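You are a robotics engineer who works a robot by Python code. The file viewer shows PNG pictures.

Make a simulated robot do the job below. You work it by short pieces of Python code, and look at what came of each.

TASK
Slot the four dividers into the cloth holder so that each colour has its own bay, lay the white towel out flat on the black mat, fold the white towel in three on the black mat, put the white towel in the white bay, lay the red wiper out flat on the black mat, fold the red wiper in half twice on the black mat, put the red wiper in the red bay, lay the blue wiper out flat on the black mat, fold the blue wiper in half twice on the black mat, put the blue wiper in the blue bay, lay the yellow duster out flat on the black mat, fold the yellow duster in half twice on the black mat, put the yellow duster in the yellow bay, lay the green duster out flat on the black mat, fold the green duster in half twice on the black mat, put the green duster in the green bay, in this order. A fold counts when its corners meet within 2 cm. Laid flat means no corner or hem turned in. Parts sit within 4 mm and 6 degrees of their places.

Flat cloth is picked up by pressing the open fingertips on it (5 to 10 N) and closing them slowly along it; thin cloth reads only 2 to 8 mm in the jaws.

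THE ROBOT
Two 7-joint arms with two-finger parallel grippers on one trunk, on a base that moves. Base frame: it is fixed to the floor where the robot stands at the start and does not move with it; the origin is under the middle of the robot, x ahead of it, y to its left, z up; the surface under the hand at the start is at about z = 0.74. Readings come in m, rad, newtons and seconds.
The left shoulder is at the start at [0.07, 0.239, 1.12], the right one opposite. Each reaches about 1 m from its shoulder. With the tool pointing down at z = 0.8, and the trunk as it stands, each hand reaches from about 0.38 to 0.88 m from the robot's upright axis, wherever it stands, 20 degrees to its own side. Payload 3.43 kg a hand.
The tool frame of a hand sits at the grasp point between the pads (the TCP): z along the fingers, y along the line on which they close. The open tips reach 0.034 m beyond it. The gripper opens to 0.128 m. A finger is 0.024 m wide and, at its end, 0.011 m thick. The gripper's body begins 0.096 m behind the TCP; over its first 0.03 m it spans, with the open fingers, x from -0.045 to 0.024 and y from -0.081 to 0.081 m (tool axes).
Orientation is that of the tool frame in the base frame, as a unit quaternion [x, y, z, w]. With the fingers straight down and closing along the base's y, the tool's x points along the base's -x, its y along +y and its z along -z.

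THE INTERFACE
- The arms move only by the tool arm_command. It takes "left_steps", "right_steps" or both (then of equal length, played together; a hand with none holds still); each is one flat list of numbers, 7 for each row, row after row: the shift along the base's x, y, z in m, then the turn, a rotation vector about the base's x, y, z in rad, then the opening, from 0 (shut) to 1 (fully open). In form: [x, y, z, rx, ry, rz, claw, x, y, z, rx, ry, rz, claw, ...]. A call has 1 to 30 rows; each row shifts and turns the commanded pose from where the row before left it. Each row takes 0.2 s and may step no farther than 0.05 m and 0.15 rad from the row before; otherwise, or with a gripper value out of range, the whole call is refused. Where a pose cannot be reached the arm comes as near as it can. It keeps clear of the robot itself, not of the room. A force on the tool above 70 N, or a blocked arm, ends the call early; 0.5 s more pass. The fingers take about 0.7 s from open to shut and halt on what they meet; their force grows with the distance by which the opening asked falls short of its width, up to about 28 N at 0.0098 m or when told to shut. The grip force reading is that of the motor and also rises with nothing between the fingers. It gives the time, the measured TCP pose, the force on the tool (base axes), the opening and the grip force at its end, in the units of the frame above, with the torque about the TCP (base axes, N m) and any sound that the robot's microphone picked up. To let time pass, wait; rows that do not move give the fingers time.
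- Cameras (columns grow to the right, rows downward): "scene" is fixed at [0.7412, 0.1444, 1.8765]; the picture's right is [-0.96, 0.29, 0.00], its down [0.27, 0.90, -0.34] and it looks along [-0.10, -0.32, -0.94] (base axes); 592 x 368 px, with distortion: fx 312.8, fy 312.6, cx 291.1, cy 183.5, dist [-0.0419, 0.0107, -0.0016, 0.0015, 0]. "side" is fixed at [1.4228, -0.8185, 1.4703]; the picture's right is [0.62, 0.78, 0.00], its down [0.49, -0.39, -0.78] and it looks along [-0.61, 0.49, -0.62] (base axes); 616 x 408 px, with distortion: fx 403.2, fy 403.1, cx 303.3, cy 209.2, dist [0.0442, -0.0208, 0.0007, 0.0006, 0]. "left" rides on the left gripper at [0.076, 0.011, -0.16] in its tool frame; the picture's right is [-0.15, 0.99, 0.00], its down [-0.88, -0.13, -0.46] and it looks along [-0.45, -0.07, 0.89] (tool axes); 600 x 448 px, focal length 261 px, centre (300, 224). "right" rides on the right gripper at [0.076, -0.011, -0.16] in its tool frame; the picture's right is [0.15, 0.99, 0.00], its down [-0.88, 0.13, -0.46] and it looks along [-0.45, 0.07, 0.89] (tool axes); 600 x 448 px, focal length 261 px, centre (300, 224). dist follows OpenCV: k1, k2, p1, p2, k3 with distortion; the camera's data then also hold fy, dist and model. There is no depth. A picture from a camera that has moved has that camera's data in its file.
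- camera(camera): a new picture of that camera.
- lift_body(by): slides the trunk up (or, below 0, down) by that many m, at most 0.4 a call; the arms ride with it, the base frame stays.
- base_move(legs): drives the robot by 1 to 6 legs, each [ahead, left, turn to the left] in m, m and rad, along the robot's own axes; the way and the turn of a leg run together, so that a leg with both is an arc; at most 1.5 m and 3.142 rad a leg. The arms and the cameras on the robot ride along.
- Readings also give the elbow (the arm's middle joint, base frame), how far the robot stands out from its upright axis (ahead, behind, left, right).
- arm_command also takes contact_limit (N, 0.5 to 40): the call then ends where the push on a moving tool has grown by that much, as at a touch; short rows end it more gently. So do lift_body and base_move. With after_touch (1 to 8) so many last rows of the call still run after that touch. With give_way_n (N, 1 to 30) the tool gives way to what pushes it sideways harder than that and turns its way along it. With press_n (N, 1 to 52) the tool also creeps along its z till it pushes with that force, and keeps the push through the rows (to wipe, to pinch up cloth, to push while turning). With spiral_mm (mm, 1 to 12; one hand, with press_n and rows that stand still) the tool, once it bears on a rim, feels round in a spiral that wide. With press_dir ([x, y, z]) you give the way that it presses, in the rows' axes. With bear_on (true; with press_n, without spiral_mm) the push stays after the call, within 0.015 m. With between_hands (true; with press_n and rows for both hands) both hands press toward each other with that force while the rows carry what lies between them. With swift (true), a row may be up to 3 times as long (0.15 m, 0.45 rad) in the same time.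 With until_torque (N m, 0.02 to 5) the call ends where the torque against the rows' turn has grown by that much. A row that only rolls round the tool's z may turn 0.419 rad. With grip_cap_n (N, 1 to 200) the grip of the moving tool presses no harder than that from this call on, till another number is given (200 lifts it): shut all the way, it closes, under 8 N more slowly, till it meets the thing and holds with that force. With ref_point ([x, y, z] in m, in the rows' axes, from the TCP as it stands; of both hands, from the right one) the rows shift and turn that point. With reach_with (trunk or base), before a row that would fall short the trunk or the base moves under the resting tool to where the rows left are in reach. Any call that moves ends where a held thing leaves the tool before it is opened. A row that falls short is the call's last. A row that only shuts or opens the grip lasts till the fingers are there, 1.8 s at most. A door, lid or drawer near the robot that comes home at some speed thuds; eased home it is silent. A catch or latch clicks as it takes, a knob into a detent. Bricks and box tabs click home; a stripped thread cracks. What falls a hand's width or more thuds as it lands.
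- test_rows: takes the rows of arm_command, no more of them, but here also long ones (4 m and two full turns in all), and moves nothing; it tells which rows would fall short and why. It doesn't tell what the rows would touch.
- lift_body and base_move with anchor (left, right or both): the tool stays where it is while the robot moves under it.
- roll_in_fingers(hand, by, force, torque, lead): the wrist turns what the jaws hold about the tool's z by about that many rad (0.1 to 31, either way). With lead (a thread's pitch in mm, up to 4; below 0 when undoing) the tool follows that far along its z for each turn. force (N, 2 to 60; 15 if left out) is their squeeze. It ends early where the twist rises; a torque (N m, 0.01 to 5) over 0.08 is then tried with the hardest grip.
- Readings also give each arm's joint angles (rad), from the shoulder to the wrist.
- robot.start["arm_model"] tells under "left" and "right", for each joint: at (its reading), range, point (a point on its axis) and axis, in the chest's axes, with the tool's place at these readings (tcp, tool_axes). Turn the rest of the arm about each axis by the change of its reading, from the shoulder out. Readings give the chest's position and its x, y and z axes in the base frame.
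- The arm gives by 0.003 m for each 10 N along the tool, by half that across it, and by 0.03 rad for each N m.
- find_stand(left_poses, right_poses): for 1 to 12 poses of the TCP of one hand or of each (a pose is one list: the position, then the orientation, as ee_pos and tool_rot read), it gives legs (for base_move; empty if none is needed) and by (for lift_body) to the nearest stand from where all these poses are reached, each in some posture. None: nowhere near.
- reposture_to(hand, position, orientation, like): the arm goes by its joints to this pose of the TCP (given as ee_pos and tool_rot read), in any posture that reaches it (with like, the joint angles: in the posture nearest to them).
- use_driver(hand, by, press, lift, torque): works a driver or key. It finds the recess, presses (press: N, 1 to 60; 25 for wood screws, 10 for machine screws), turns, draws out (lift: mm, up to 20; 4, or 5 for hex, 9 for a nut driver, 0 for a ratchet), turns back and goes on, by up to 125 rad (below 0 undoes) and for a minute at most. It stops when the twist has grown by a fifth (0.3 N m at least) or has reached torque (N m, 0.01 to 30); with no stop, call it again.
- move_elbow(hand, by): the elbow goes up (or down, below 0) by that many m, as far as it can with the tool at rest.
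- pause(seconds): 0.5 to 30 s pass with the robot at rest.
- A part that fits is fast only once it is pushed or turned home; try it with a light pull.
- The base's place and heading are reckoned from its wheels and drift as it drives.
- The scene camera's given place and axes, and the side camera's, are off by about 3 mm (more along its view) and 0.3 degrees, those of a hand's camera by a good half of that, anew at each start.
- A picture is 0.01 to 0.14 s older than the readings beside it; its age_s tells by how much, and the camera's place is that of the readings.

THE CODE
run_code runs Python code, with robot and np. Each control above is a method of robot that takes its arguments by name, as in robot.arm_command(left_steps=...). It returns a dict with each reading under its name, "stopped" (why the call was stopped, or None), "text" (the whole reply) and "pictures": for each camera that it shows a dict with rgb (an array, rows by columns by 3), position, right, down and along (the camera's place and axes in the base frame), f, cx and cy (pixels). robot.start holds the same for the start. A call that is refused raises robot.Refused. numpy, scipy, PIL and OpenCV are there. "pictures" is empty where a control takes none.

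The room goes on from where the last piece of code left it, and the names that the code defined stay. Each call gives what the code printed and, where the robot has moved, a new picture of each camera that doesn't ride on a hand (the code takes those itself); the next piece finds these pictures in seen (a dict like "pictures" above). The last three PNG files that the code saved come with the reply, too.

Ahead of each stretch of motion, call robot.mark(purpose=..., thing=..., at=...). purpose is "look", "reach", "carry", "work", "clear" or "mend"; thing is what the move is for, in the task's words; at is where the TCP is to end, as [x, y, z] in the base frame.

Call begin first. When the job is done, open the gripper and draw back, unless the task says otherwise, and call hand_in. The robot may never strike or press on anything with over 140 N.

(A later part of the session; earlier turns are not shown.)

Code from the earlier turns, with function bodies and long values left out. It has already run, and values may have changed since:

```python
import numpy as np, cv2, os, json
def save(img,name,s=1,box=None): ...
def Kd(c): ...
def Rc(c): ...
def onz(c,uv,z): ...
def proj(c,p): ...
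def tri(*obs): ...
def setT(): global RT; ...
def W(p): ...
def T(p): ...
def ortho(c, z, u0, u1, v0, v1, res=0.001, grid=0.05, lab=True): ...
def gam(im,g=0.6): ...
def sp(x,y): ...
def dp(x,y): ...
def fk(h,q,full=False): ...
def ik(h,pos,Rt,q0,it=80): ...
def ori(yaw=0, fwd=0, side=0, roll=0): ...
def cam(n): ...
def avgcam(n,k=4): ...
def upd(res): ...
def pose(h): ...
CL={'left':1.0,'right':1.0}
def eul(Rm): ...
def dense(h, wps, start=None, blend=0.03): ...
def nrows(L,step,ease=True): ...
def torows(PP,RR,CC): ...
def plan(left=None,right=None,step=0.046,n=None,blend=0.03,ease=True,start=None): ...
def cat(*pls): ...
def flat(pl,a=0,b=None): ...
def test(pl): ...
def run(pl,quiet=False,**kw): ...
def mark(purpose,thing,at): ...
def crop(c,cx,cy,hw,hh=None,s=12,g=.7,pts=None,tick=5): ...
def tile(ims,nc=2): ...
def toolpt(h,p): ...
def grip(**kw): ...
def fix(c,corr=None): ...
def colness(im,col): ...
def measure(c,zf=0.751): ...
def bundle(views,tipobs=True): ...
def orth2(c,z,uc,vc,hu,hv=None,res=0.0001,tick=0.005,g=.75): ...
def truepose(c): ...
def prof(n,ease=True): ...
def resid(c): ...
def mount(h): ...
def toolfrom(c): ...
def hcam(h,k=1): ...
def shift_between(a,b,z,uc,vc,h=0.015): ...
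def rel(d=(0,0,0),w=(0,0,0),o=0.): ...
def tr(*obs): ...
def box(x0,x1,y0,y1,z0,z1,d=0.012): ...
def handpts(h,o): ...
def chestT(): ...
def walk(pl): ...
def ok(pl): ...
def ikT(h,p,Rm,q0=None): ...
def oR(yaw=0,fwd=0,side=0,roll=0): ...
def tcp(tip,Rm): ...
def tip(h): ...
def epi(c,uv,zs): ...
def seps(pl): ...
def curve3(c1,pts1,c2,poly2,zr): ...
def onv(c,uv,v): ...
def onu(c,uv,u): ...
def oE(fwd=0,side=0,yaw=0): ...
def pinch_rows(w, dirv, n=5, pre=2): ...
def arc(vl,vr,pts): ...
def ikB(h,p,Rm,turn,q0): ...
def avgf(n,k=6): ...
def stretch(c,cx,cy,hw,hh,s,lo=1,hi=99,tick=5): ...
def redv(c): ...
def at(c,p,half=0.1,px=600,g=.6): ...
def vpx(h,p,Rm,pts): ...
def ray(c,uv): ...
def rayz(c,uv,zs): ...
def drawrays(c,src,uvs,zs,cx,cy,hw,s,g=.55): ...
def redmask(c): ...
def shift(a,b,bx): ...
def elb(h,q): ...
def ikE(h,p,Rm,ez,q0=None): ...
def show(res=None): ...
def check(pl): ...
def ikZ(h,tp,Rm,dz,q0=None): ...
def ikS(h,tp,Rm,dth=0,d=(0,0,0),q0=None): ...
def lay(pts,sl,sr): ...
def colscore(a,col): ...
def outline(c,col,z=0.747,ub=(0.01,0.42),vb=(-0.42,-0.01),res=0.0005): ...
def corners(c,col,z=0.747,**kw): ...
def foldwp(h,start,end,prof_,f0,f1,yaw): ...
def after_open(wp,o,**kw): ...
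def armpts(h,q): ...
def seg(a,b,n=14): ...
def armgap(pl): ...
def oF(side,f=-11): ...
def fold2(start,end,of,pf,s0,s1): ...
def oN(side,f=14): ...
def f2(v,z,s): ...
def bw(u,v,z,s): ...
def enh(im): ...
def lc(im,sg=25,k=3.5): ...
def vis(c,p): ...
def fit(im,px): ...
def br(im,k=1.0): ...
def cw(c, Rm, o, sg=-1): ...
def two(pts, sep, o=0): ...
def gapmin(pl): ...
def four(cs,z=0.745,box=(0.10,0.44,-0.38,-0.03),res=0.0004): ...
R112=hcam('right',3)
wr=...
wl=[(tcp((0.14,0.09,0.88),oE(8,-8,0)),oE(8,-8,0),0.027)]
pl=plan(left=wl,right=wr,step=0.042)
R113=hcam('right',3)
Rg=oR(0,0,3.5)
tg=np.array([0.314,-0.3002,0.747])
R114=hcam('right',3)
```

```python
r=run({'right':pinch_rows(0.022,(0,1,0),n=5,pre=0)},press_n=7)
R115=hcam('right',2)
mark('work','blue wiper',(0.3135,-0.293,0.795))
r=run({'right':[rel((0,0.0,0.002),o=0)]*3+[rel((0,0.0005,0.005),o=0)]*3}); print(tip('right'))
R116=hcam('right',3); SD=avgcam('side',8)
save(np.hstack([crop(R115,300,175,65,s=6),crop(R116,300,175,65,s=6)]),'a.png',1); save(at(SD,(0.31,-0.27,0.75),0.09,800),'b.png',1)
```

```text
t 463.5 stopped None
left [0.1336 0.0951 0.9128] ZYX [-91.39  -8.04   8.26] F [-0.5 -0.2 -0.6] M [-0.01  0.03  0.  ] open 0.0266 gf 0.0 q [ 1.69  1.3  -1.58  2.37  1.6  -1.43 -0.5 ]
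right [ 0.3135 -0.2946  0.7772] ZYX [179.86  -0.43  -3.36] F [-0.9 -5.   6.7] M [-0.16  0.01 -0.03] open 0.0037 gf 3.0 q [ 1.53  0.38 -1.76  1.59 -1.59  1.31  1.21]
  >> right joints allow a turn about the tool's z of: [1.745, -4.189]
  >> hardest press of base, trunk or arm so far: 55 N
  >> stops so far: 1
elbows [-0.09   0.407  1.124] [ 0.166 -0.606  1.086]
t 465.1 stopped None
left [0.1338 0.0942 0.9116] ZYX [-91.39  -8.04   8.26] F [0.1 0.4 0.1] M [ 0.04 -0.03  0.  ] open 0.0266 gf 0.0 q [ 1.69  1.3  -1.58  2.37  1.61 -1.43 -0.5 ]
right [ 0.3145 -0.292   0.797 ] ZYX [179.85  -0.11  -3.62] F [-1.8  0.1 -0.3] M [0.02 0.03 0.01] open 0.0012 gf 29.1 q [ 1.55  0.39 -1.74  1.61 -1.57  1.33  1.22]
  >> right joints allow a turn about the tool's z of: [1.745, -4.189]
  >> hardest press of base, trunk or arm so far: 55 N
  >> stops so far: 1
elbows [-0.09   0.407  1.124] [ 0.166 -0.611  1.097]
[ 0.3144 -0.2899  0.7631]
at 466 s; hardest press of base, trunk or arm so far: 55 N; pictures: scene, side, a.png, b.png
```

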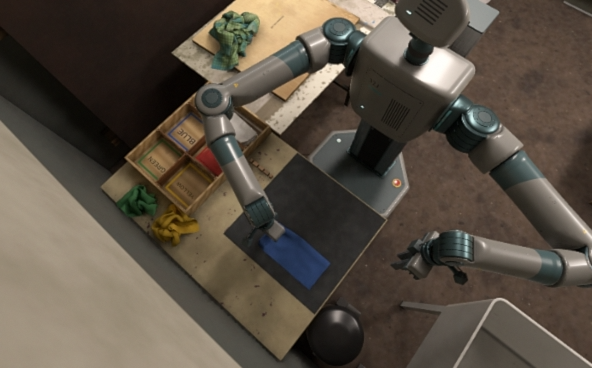

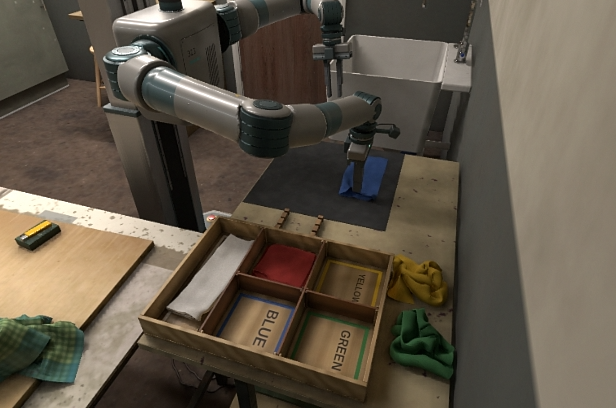

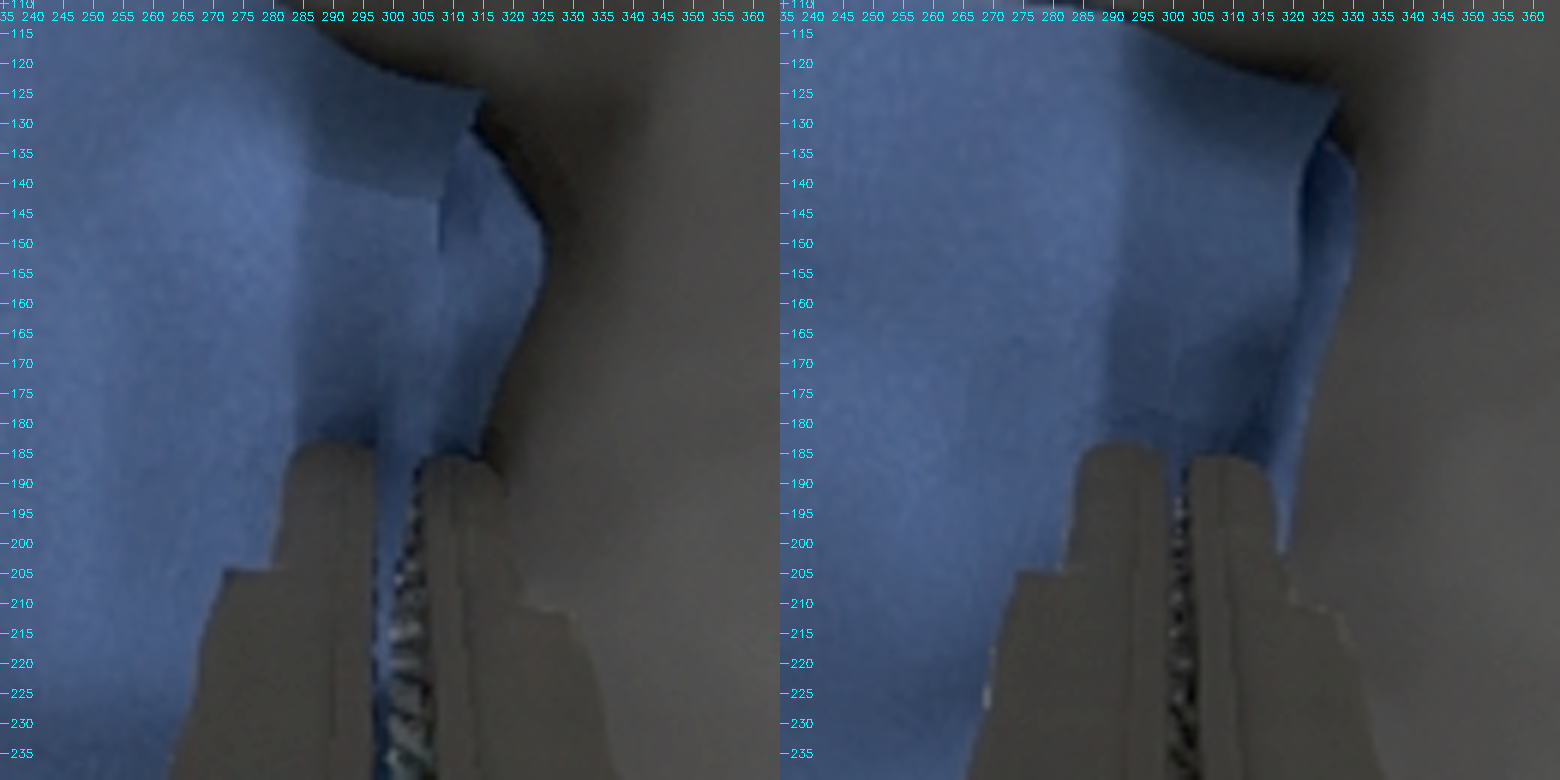

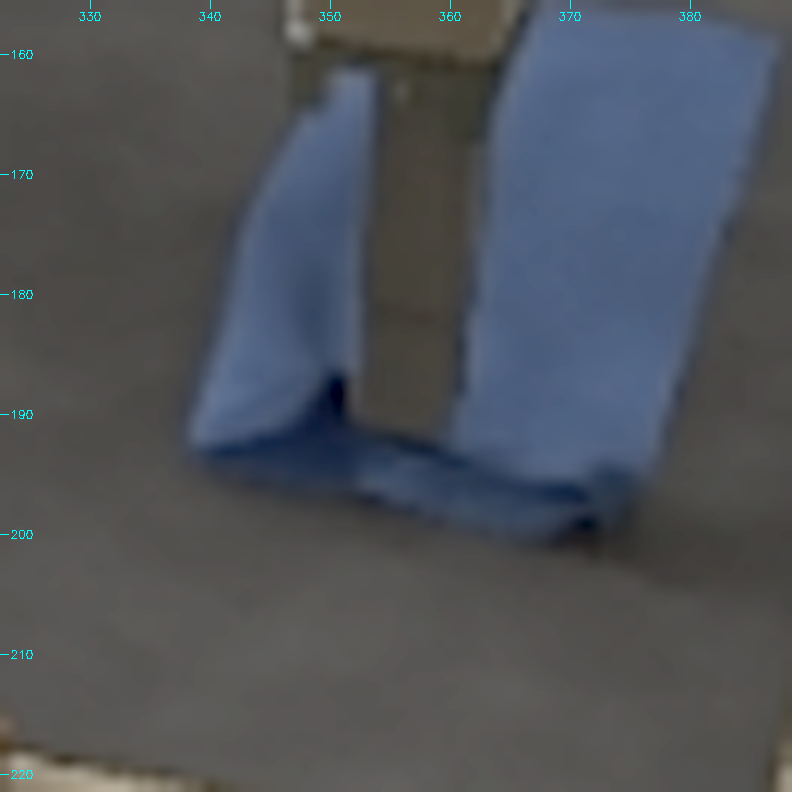

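```python
def oNr(fwd=18,side=0,yaw=0): return ori(yaw,fwd,side,0)
Rg=oR(0,0,2)
wr=[(tcp((0.3144,-0.291,0.756),oR(0,0,3)),oR(0,0,3),0)]
mark('mend','blue wiper',(0.357,-0.295,0.812))
run(plan(right=wr,n=2),quiet=True)
wr=[(tcp((0.3144,-0.292,0.772),oR(0,0,3)),oR(0,0,3),0.020),(tcp((0.34,-0.294,0.785),Rg),Rg,0.026),(tcp((0.357,-0.295,0.778),Rg),Rg,0.026)]
wl=[(tcp((0.18,-0.08,0.85),ori(0,16,0,-50)),ori(0,16,0,-50),0.027),(tcp((0.235,-0.26,0.81),oNr(20,0)),oNr(20,0),0.027),(tcp((0.255,-0.295,0.79),oNr(20,2)),oNr(20,2),0.027)]
CLs=dict(CL); CL['right']=0.018/0.128
pr_=plan(right=wr,n=7,blend=0.01); CL.update(CLs)
pl=plan(left=wl,step=0.044)
N=len(pl['left'])
pl={'left':[rel(o=0.027)]+[list(r) for r in pl['left']],'right':[rel(o=0.018)]+[list(r) for r in pr_['right']]+[rel(o=0.026)]*(N-7)}
print(armgap(pl),gapmin(pl)); good=ok(pl)
for tp_,sd in (((0.357,-0.075,0.76),-5),((0.357,-0.075,0.76),-10)): print(ikS('right',tp_,oR(0,0,sd)))
print(ikS('left',(0.268,-0.075,0.76),oNr(20,-5),q0=[1.6,0.3,-1.8,2.0,1.3,-1.4,1.3]))
```

```text
[0.462 0.462 0.448 0.422 0.394 0.368 0.343 0.32  0.298 0.275 0.254 0.234 0.215 0.198 0.182 0.165 0.158] 0.058372836985182426
hands apart (0.058, 16) max u {'left': 0.267, 'right': 0.457} body z {'left': 0.899, 'right': 0.881} finger z {'left': 0.785, 'right': 0.754}
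 | left elbow z>=1.06 margin (0.09, 4) q [ 1.45  0.14 -1.62  1.87  1.1  -1.64  1.74] | right elbow z>=1.09 margin (0.63, 6) q [ 1.57  0.33 -1.74  1.43 -1.53  1.37  1.08]
rows 16 | every row is in reach
(array([ 1.52, -0.28, -1.76,  0.77, -1.52,  1.48,  1.05]), 0.0, array([ 0.16, -0.32,  1.08]))
(array([ 1.51, -0.37, -1.8 ,  0.62, -1.53,  1.55,  0.99]), 0.0, array([ 0.15, -0.29,  1.08]))
(array([ 1.53,  0.73, -1.81,  2.15,  1.05, -1.25,  1.52]), 0.0001, array([0.1 , 0.27, 1.09]))
at 467 s; hardest press of base, trunk or arm so far: 55 N; pictures: scene, side
```

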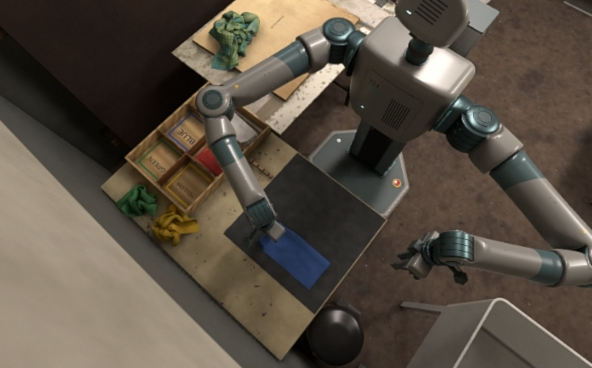

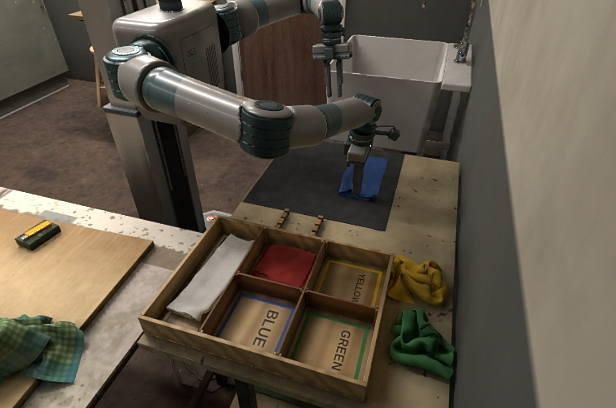

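```python
mark('mend','blue wiper',(0.357,-0.296,0.812))
run(pl)
R117=hcam('right',3); L81=hcam('left',4); SD=avgcam('side',6)
save(np.hstack([crop(R117,300,200,60,s=7),crop(L81,300,200,60,s=7)]),'a.png',1); save(R117['rgb'],'b.png',2); save(L81['rgb'],'c.png',2)
```

```text
t 472.1 stopped None
left [ 0.2428 -0.2951  0.8234] ZYX [  0.16 -19.7    1.9 ] F [-0.1  1.1 -0.5] M [-0.    0.01 -0.01] open 0.0266 gf 0.0 q [ 1.45  0.15 -1.6   1.89  1.11 -1.66  1.74]
right [ 0.3559 -0.2972  0.8111] ZYX [-179.43   -0.13   -2.32] F [-0.5  0.2  0.4] M [ 0.04 -0.03 -0.02] open 0.0263 gf 0.0 q [ 1.58  0.34 -1.72  1.44 -1.53  1.38  1.09]
  >> left joints allow a turn about the tool's z of: [4.887, -1.396]
  >> right joints allow a turn about the tool's z of: [1.92, -4.014]
  >> hardest press of base, trunk or arm so far: 55 N
  >> stops so far: 1
elbows [0.188 0.032 1.052] [ 0.171 -0.588  1.1  ]
at 472 s; hardest press of base, trunk or arm so far: 55 N; pictures: scene, side, a.png, b.png, c.png
```

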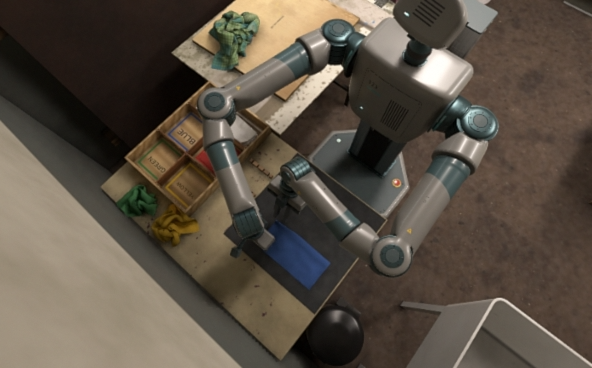

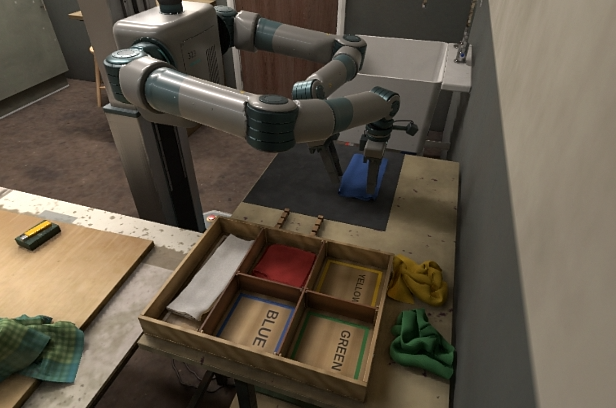

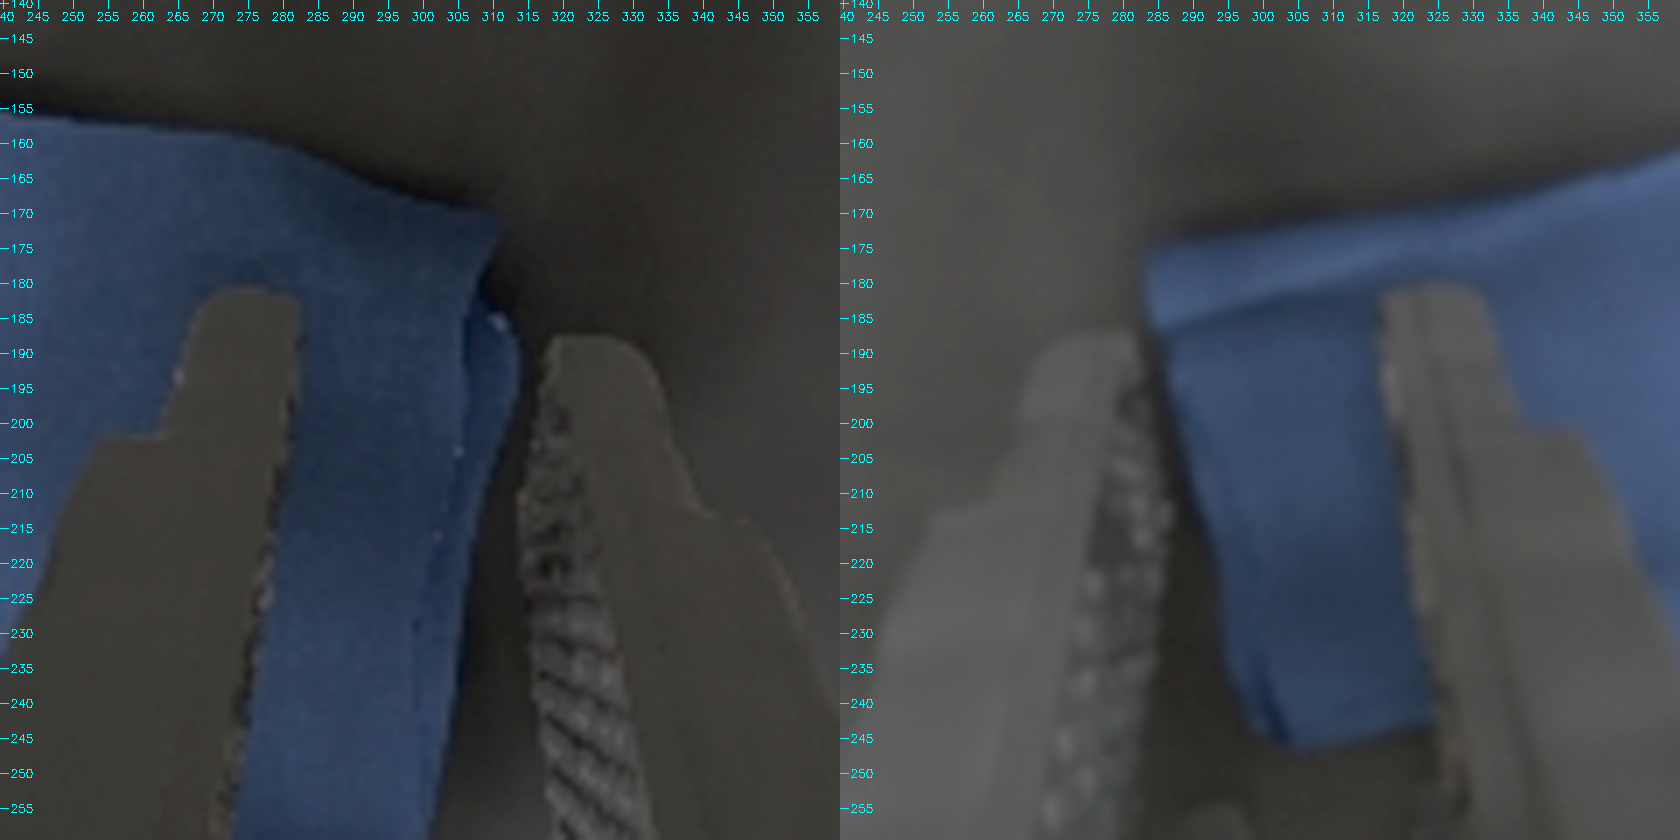

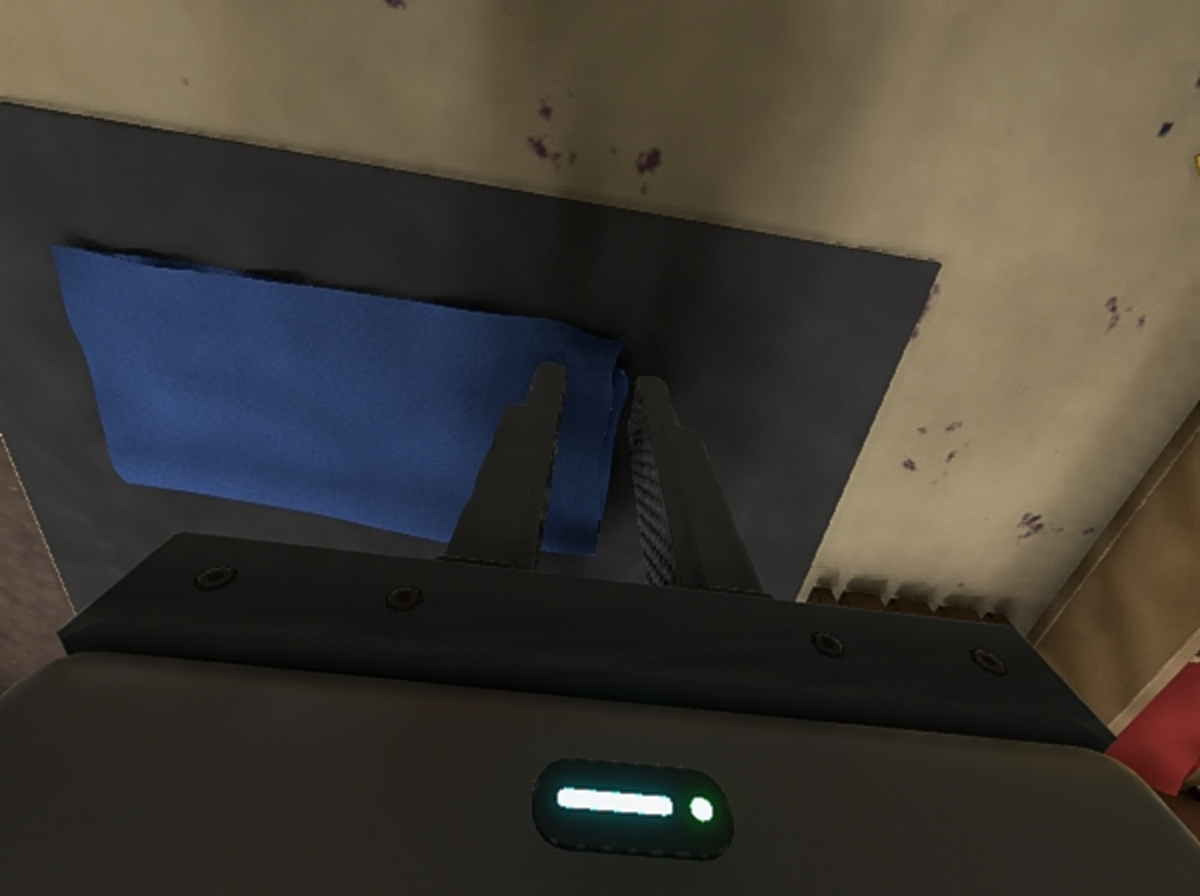

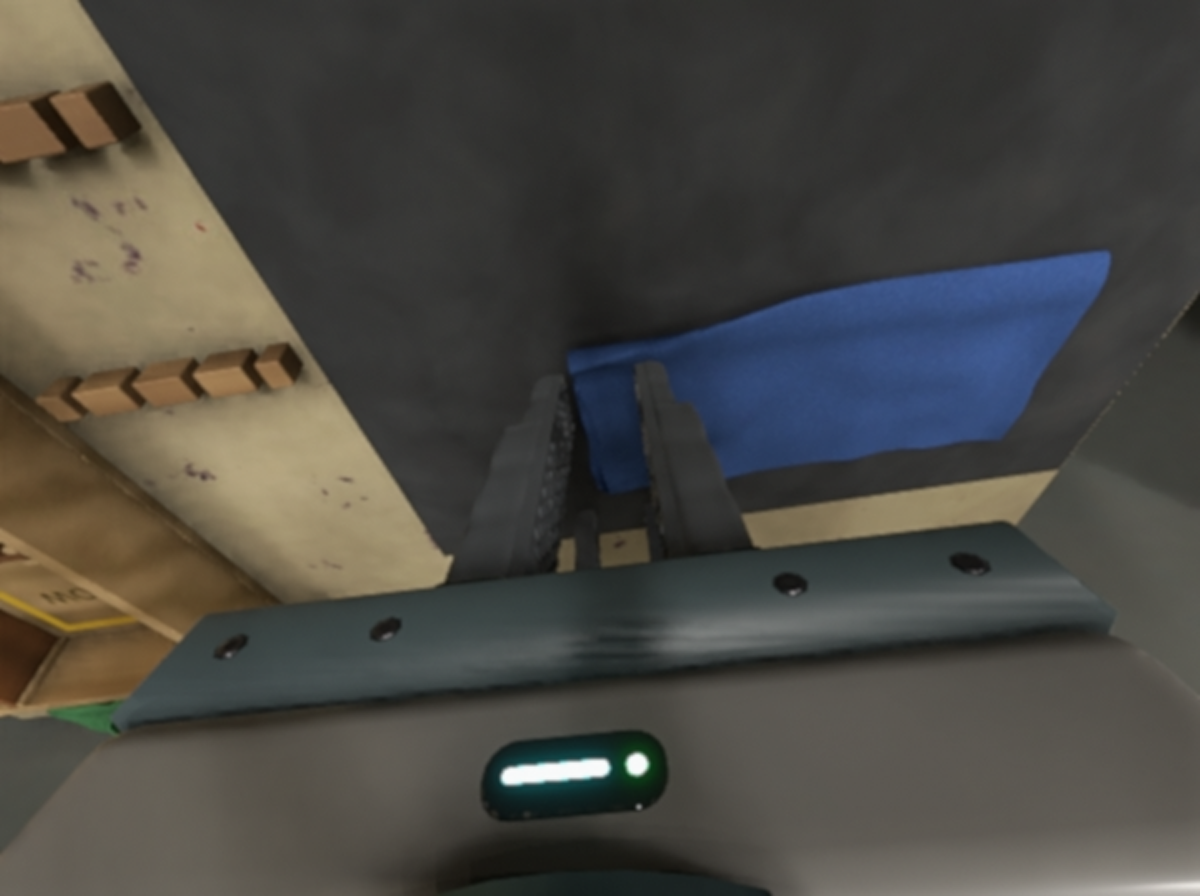

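```python
print('curl',[T(onz(fix(R117),uv,z)) for uv,z in (((311,185.5),0.756),((313.5,191),0.752),((311,201),0.746),((307,220),0.745))])
print('top',[T(onz(fix(R117),uv,z)) for uv,z in (((311.5,170.5),0.746),((305.5,187),0.751),((304,205),0.748),((280,160),0.748),((300.5,222),0.747))])
print('crease top',tr((R117,(298,276)),(L81,(284.5,186.5))),'L: ',[T(onz(fix(L81),uv,z)) for uv,z in (((283,175),0.746),((284.5,186),0.762),((315,171),0.746),((288,200),0.75))])
save(np.hstack([crop(SD,357,193,24,s=24)]),'a.png',1)
```

```text
curl [array([ 0.3611, -0.3039,  0.756 ]), array([ 0.3551, -0.3072,  0.752 ]), array([ 0.3429, -0.3072,  0.746 ]), array([ 0.3224, -0.307 ,  0.745 ])]
top [array([ 0.3714, -0.3025,  0.746 ]), array([ 0.3572, -0.2996,  0.751 ]), array([ 0.3387, -0.3013,  0.748 ]), array([ 0.3764, -0.274 ,  0.748 ]), array([ 0.3201, -0.301 ,  0.747 ])]
crease top (array([ 0.2653, -0.3077,  0.7598]), [0.03, 0.04]) L:  [array([ 0.2624, -0.3081,  0.746 ]), array([ 0.263 , -0.3074,  0.762 ]), array([ 0.2633, -0.2779,  0.746 ]), array([ 0.2904, -0.308 ,  0.75  ])]
at 472 s; hardest press of base, trunk or arm so far: 55 N; pictures: a.png
```

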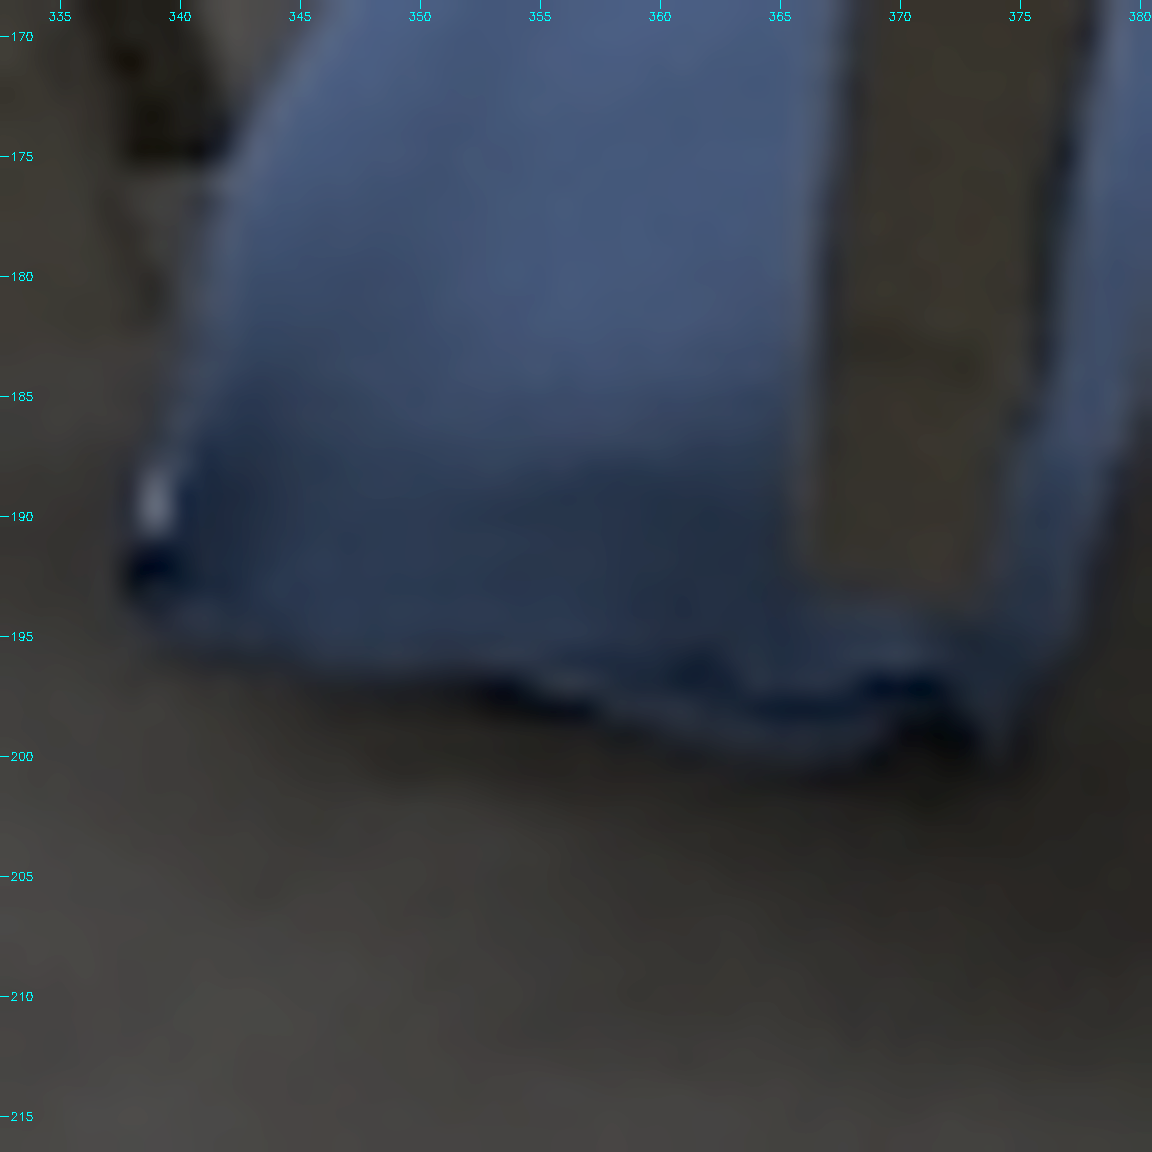

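```python
Rg=oR(0,0,2.6)
tg=np.array([0.3575,-0.2978,0.7475])
mark('reach','blue wiper',(0.3575,-0.299,0.778))
run(plan(right=[(tcp(tg,Rg),Rg,0.025)],n=5),quiet=True)
r=run({'right':[rel(o=0.025)]*3},press_n=6); print(tip('right'))
R118=hcam('right',3); SD=avgcam('side',8); L82=hcam('left',4)
save(np.hstack([crop(R118,300,195,40,s=10),crop(L82,297,235,40,s=10)]),'b.png',1); save(crop(SD,357,193,24,s=18),'a.png',1)
```

```text
t 474.2 stopped None
left [ 0.2427 -0.2949  0.8236] ZYX [  0.16 -19.81   1.87] F [-0.5 -0.3 -0.8] M [-0.01 -0.01  0.01] open 0.0266 gf 0.0 q [ 1.45  0.15 -1.6   1.89  1.11 -1.66  1.74]
right [ 0.3584 -0.298   0.7778] ZYX [179.84  -0.    -2.39] F [1.3 0.6 4.1] M [ 0.02 -0.01  0.  ] open 0.0254 gf 0.1 q [ 1.53  0.33 -1.74  1.42 -1.57  1.34  1.09]
  >> right joints allow a turn about the tool's z of: [1.92, -4.014]
  >> hardest press of base, trunk or arm so far: 55 N
  >> stops so far: 1
elbows [0.188 0.032 1.052] [ 0.174 -0.584  1.081]
[ 0.3584 -0.2966  0.7438]
at 474 s; hardest press of base, trunk or arm so far: 55 N; pictures: scene, side, b.png, a.png
```

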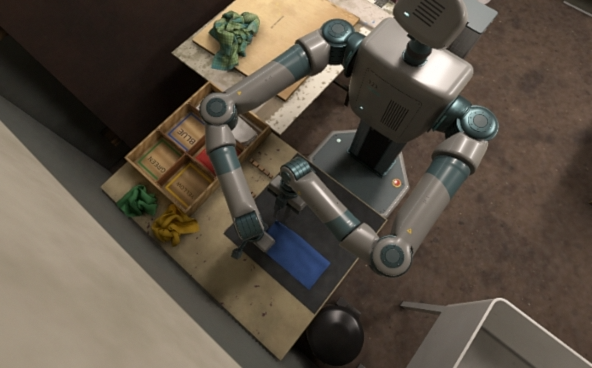

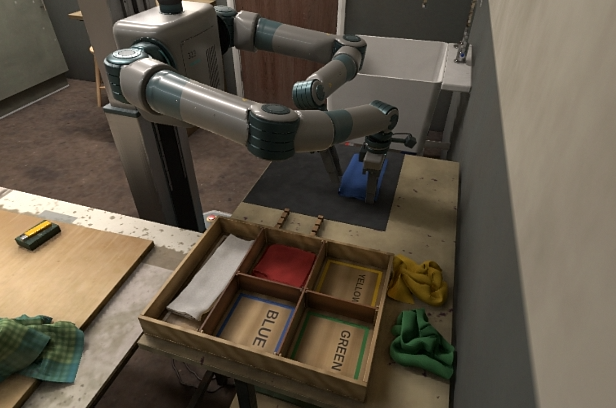

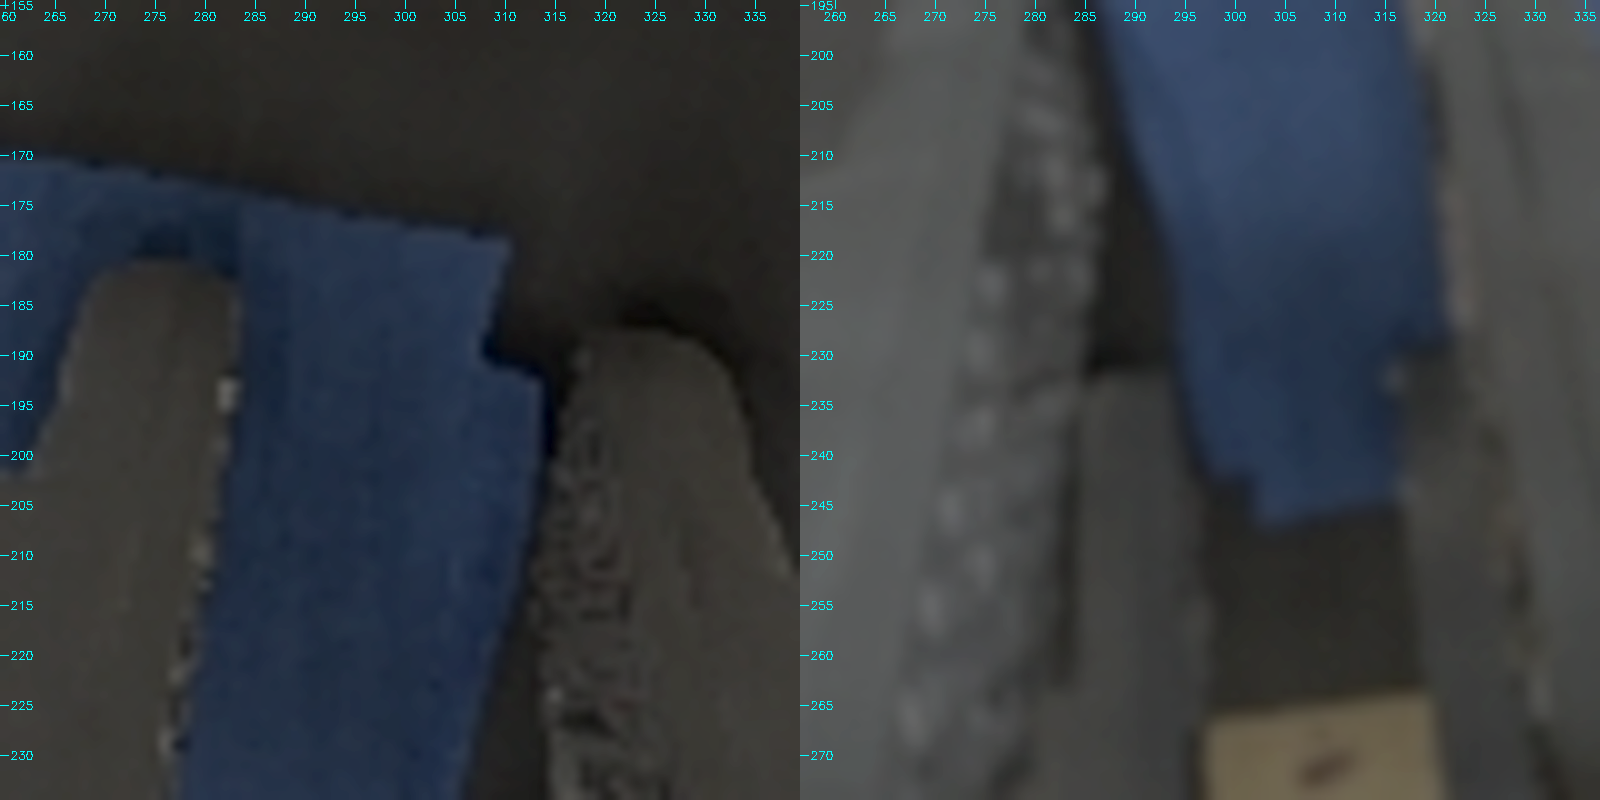

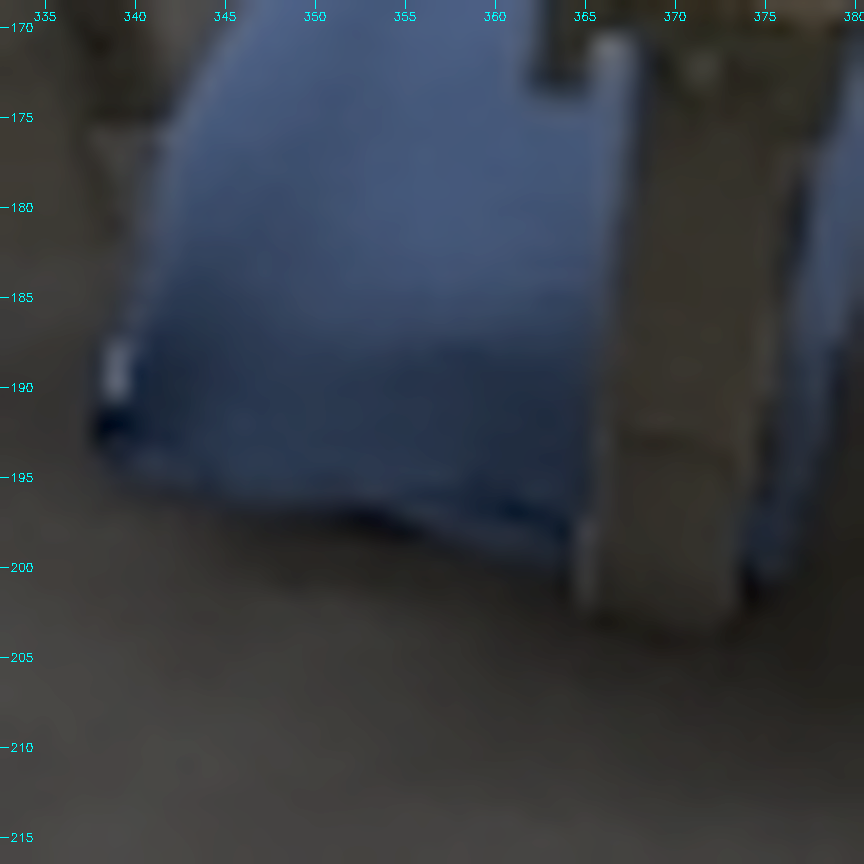

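```python
run({'right':[rel((0,0.001,0.002),o=0.027),rel((0,0.0015,0.0015),o=0.030)]}); print(tip('right'))
R119=hcam('right',3); SD=avgcam('side',8); L83=hcam('left',4)
save(np.hstack([crop(R119,300,195,40,s=10),crop(L83,297,235,40,s=10)]),'b.png',1)
```

```text
t 475.0 stopped None
left [ 0.243  -0.2947  0.8233] ZYX [  0.16 -19.7    1.9 ] F [0.9 0.  0.2] M [ 0.01 -0.02  0.01] open 0.0266 gf 0.1 q [ 1.45  0.15 -1.6   1.89  1.11 -1.66  1.74]
right [ 0.3595 -0.2955  0.7777] ZYX [179.85  -0.15  -2.32] F [-0.2  0.1 -0.6] M [ 0.03 -0.02 -0.01] open 0.0304 gf 0.0 q [ 1.53  0.33 -1.74  1.42 -1.57  1.34  1.09]
  >> right joints allow a turn about the tool's z of: [1.92, -4.014]
  >> hardest press of base, trunk or arm so far: 55 N
  >> stops so far: 1
elbows [0.188 0.032 1.052] [ 0.174 -0.583  1.079]
[ 0.3594 -0.2941  0.7437]
at 475 s; hardest press of base, trunk or arm so far: 55 N; pictures: scene, side, b.png
```

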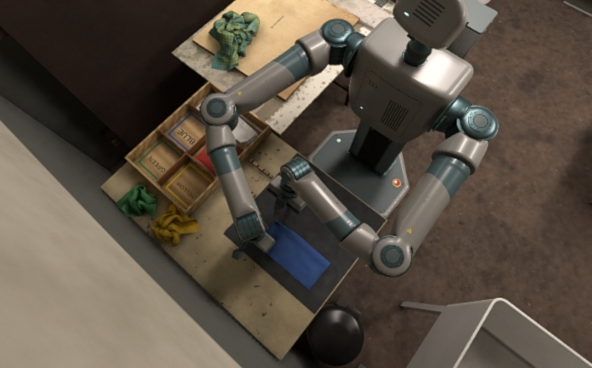

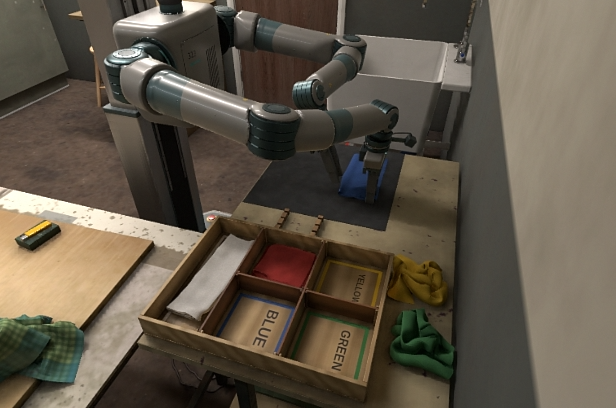

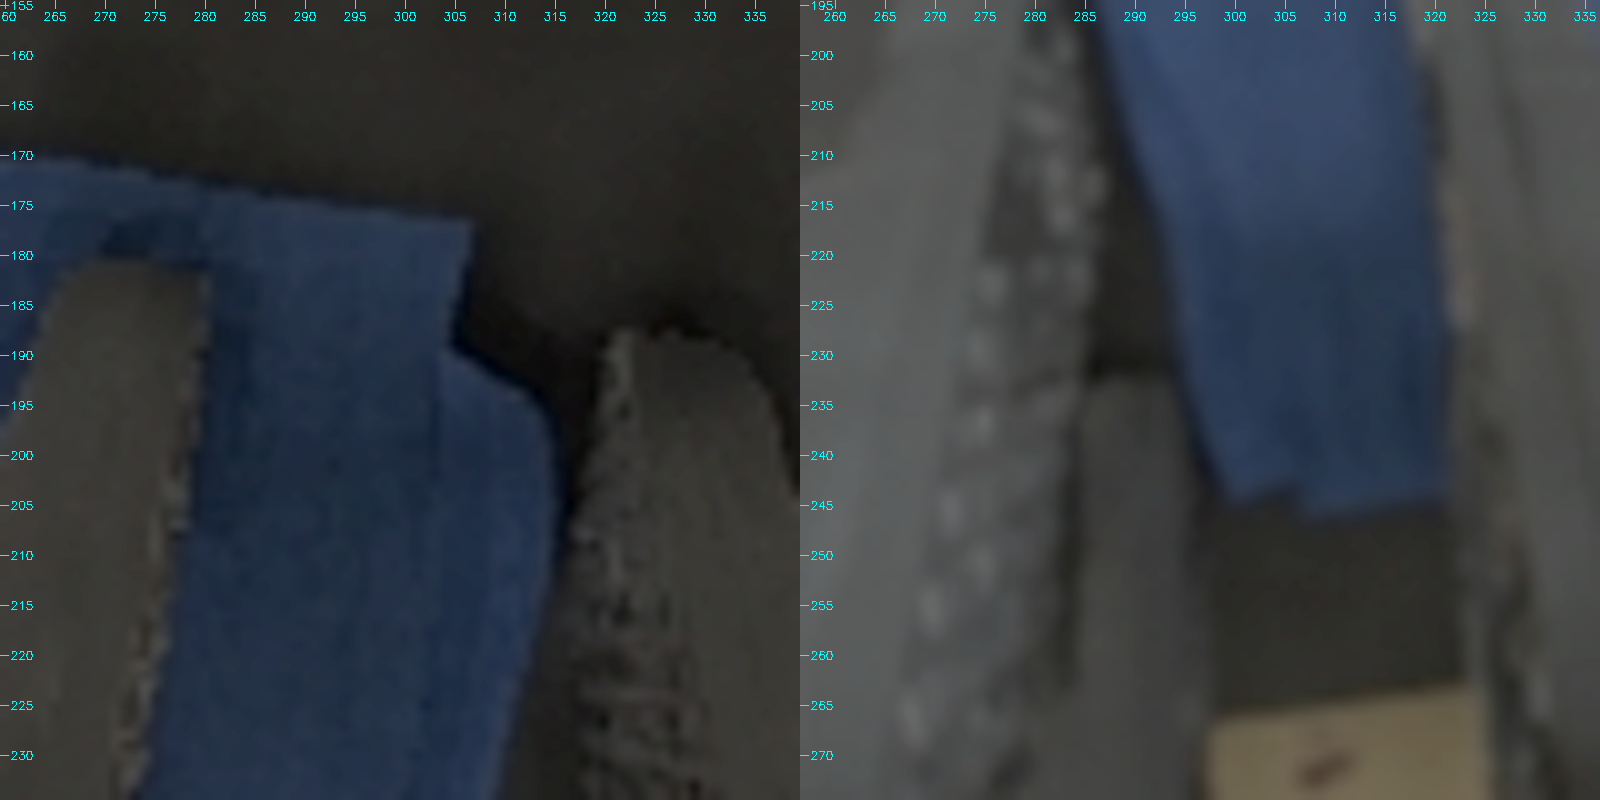

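```python
rows=[rel((0,0,-0.001),o=0.030),rel(o=0.030)]+[rel((0,0.002,0),o=0.026),rel((0,0.002,0),o=0.022)]+[rel((0,-0.00225,0),o=x) for x in (0.0175,0.013,0.0085,0.004)]+[rel(o=0),rel(o=0)]
r=run({'right':rows},press_n=6)
R120=hcam('right',2); L84=hcam('left',3)
mark('work','blue wiper',(0.359,-0.299,0.792))
r=run({'right':[rel((0,0.0,0.003),o=0)]*3+[rel((0,0.0005,0.005),o=0)]*2}); print(tip('right'))
R121=hcam('right',3); SD=avgcam('side',8); L85=hcam('left',4)
save(np.vstack([np.hstack([crop(R120,300,195,40,s=8),crop(L84,297,235,40,s=8)]),np.hstack([crop(R121,300,195,40,s=8),crop(L85,297,235,40,s=8)])]),'b.png',1); save(crop(SD,357,193,24,s=18),'a.png',1)
```

```text
t 477.2 stopped None
left [ 0.2444 -0.294   0.823 ] ZYX [  0.16 -19.7    1.9 ] F [-0.7  0.4  1.3] M [-0.01  0.01  0.  ] open 0.0266 gf 0.0 q [ 1.45  0.15 -1.6   1.89  1.11 -1.66  1.74]
right [ 0.3586 -0.2978  0.7778] ZYX [-179.91    0.5    -2.84] F [-0.   3.4  5.4] M [0.12 0.02 0.02] open 0.0019 gf 9.6 q [ 1.53  0.34 -1.74  1.44 -1.58  1.34  1.09]
  >> right joints allow a turn about the tool's z of: [1.92, -4.014]
  >> hardest press of base, trunk or arm so far: 55 N
  >> stops so far: 1
elbows [0.185 0.04  1.055] [ 0.17  -0.586  1.081]
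t 478.8 stopped None
left [ 0.242  -0.2944  0.8231] ZYX [  0.16 -19.7    1.9 ] F [-0.1 -0.4 -0.5] M [0.05 0.02 0.01] open 0.0266 gf 0.1 q [ 1.45  0.15 -1.6   1.89  1.11 -1.66  1.74]
right [ 0.3581 -0.2989  0.7948] ZYX [179.95   0.28  -2.55] F [0.3 0.9 0.9] M [0.03 0.01 0.  ] open 0.0021 gf 8.9 q [ 1.55  0.34 -1.73  1.44 -1.56  1.36  1.09]
  >> right joints allow a turn about the tool's z of: [1.92, -4.014]
  >> hardest press of base, trunk or arm so far: 55 N
  >> stops so far: 1
elbows [0.186 0.034 1.053] [ 0.172 -0.589  1.091]
[ 0.3583 -0.2974  0.7608]
at 479 s; hardest press of base, trunk or arm so far: 55 N; pictures: scene, side, b.png, a.png
```

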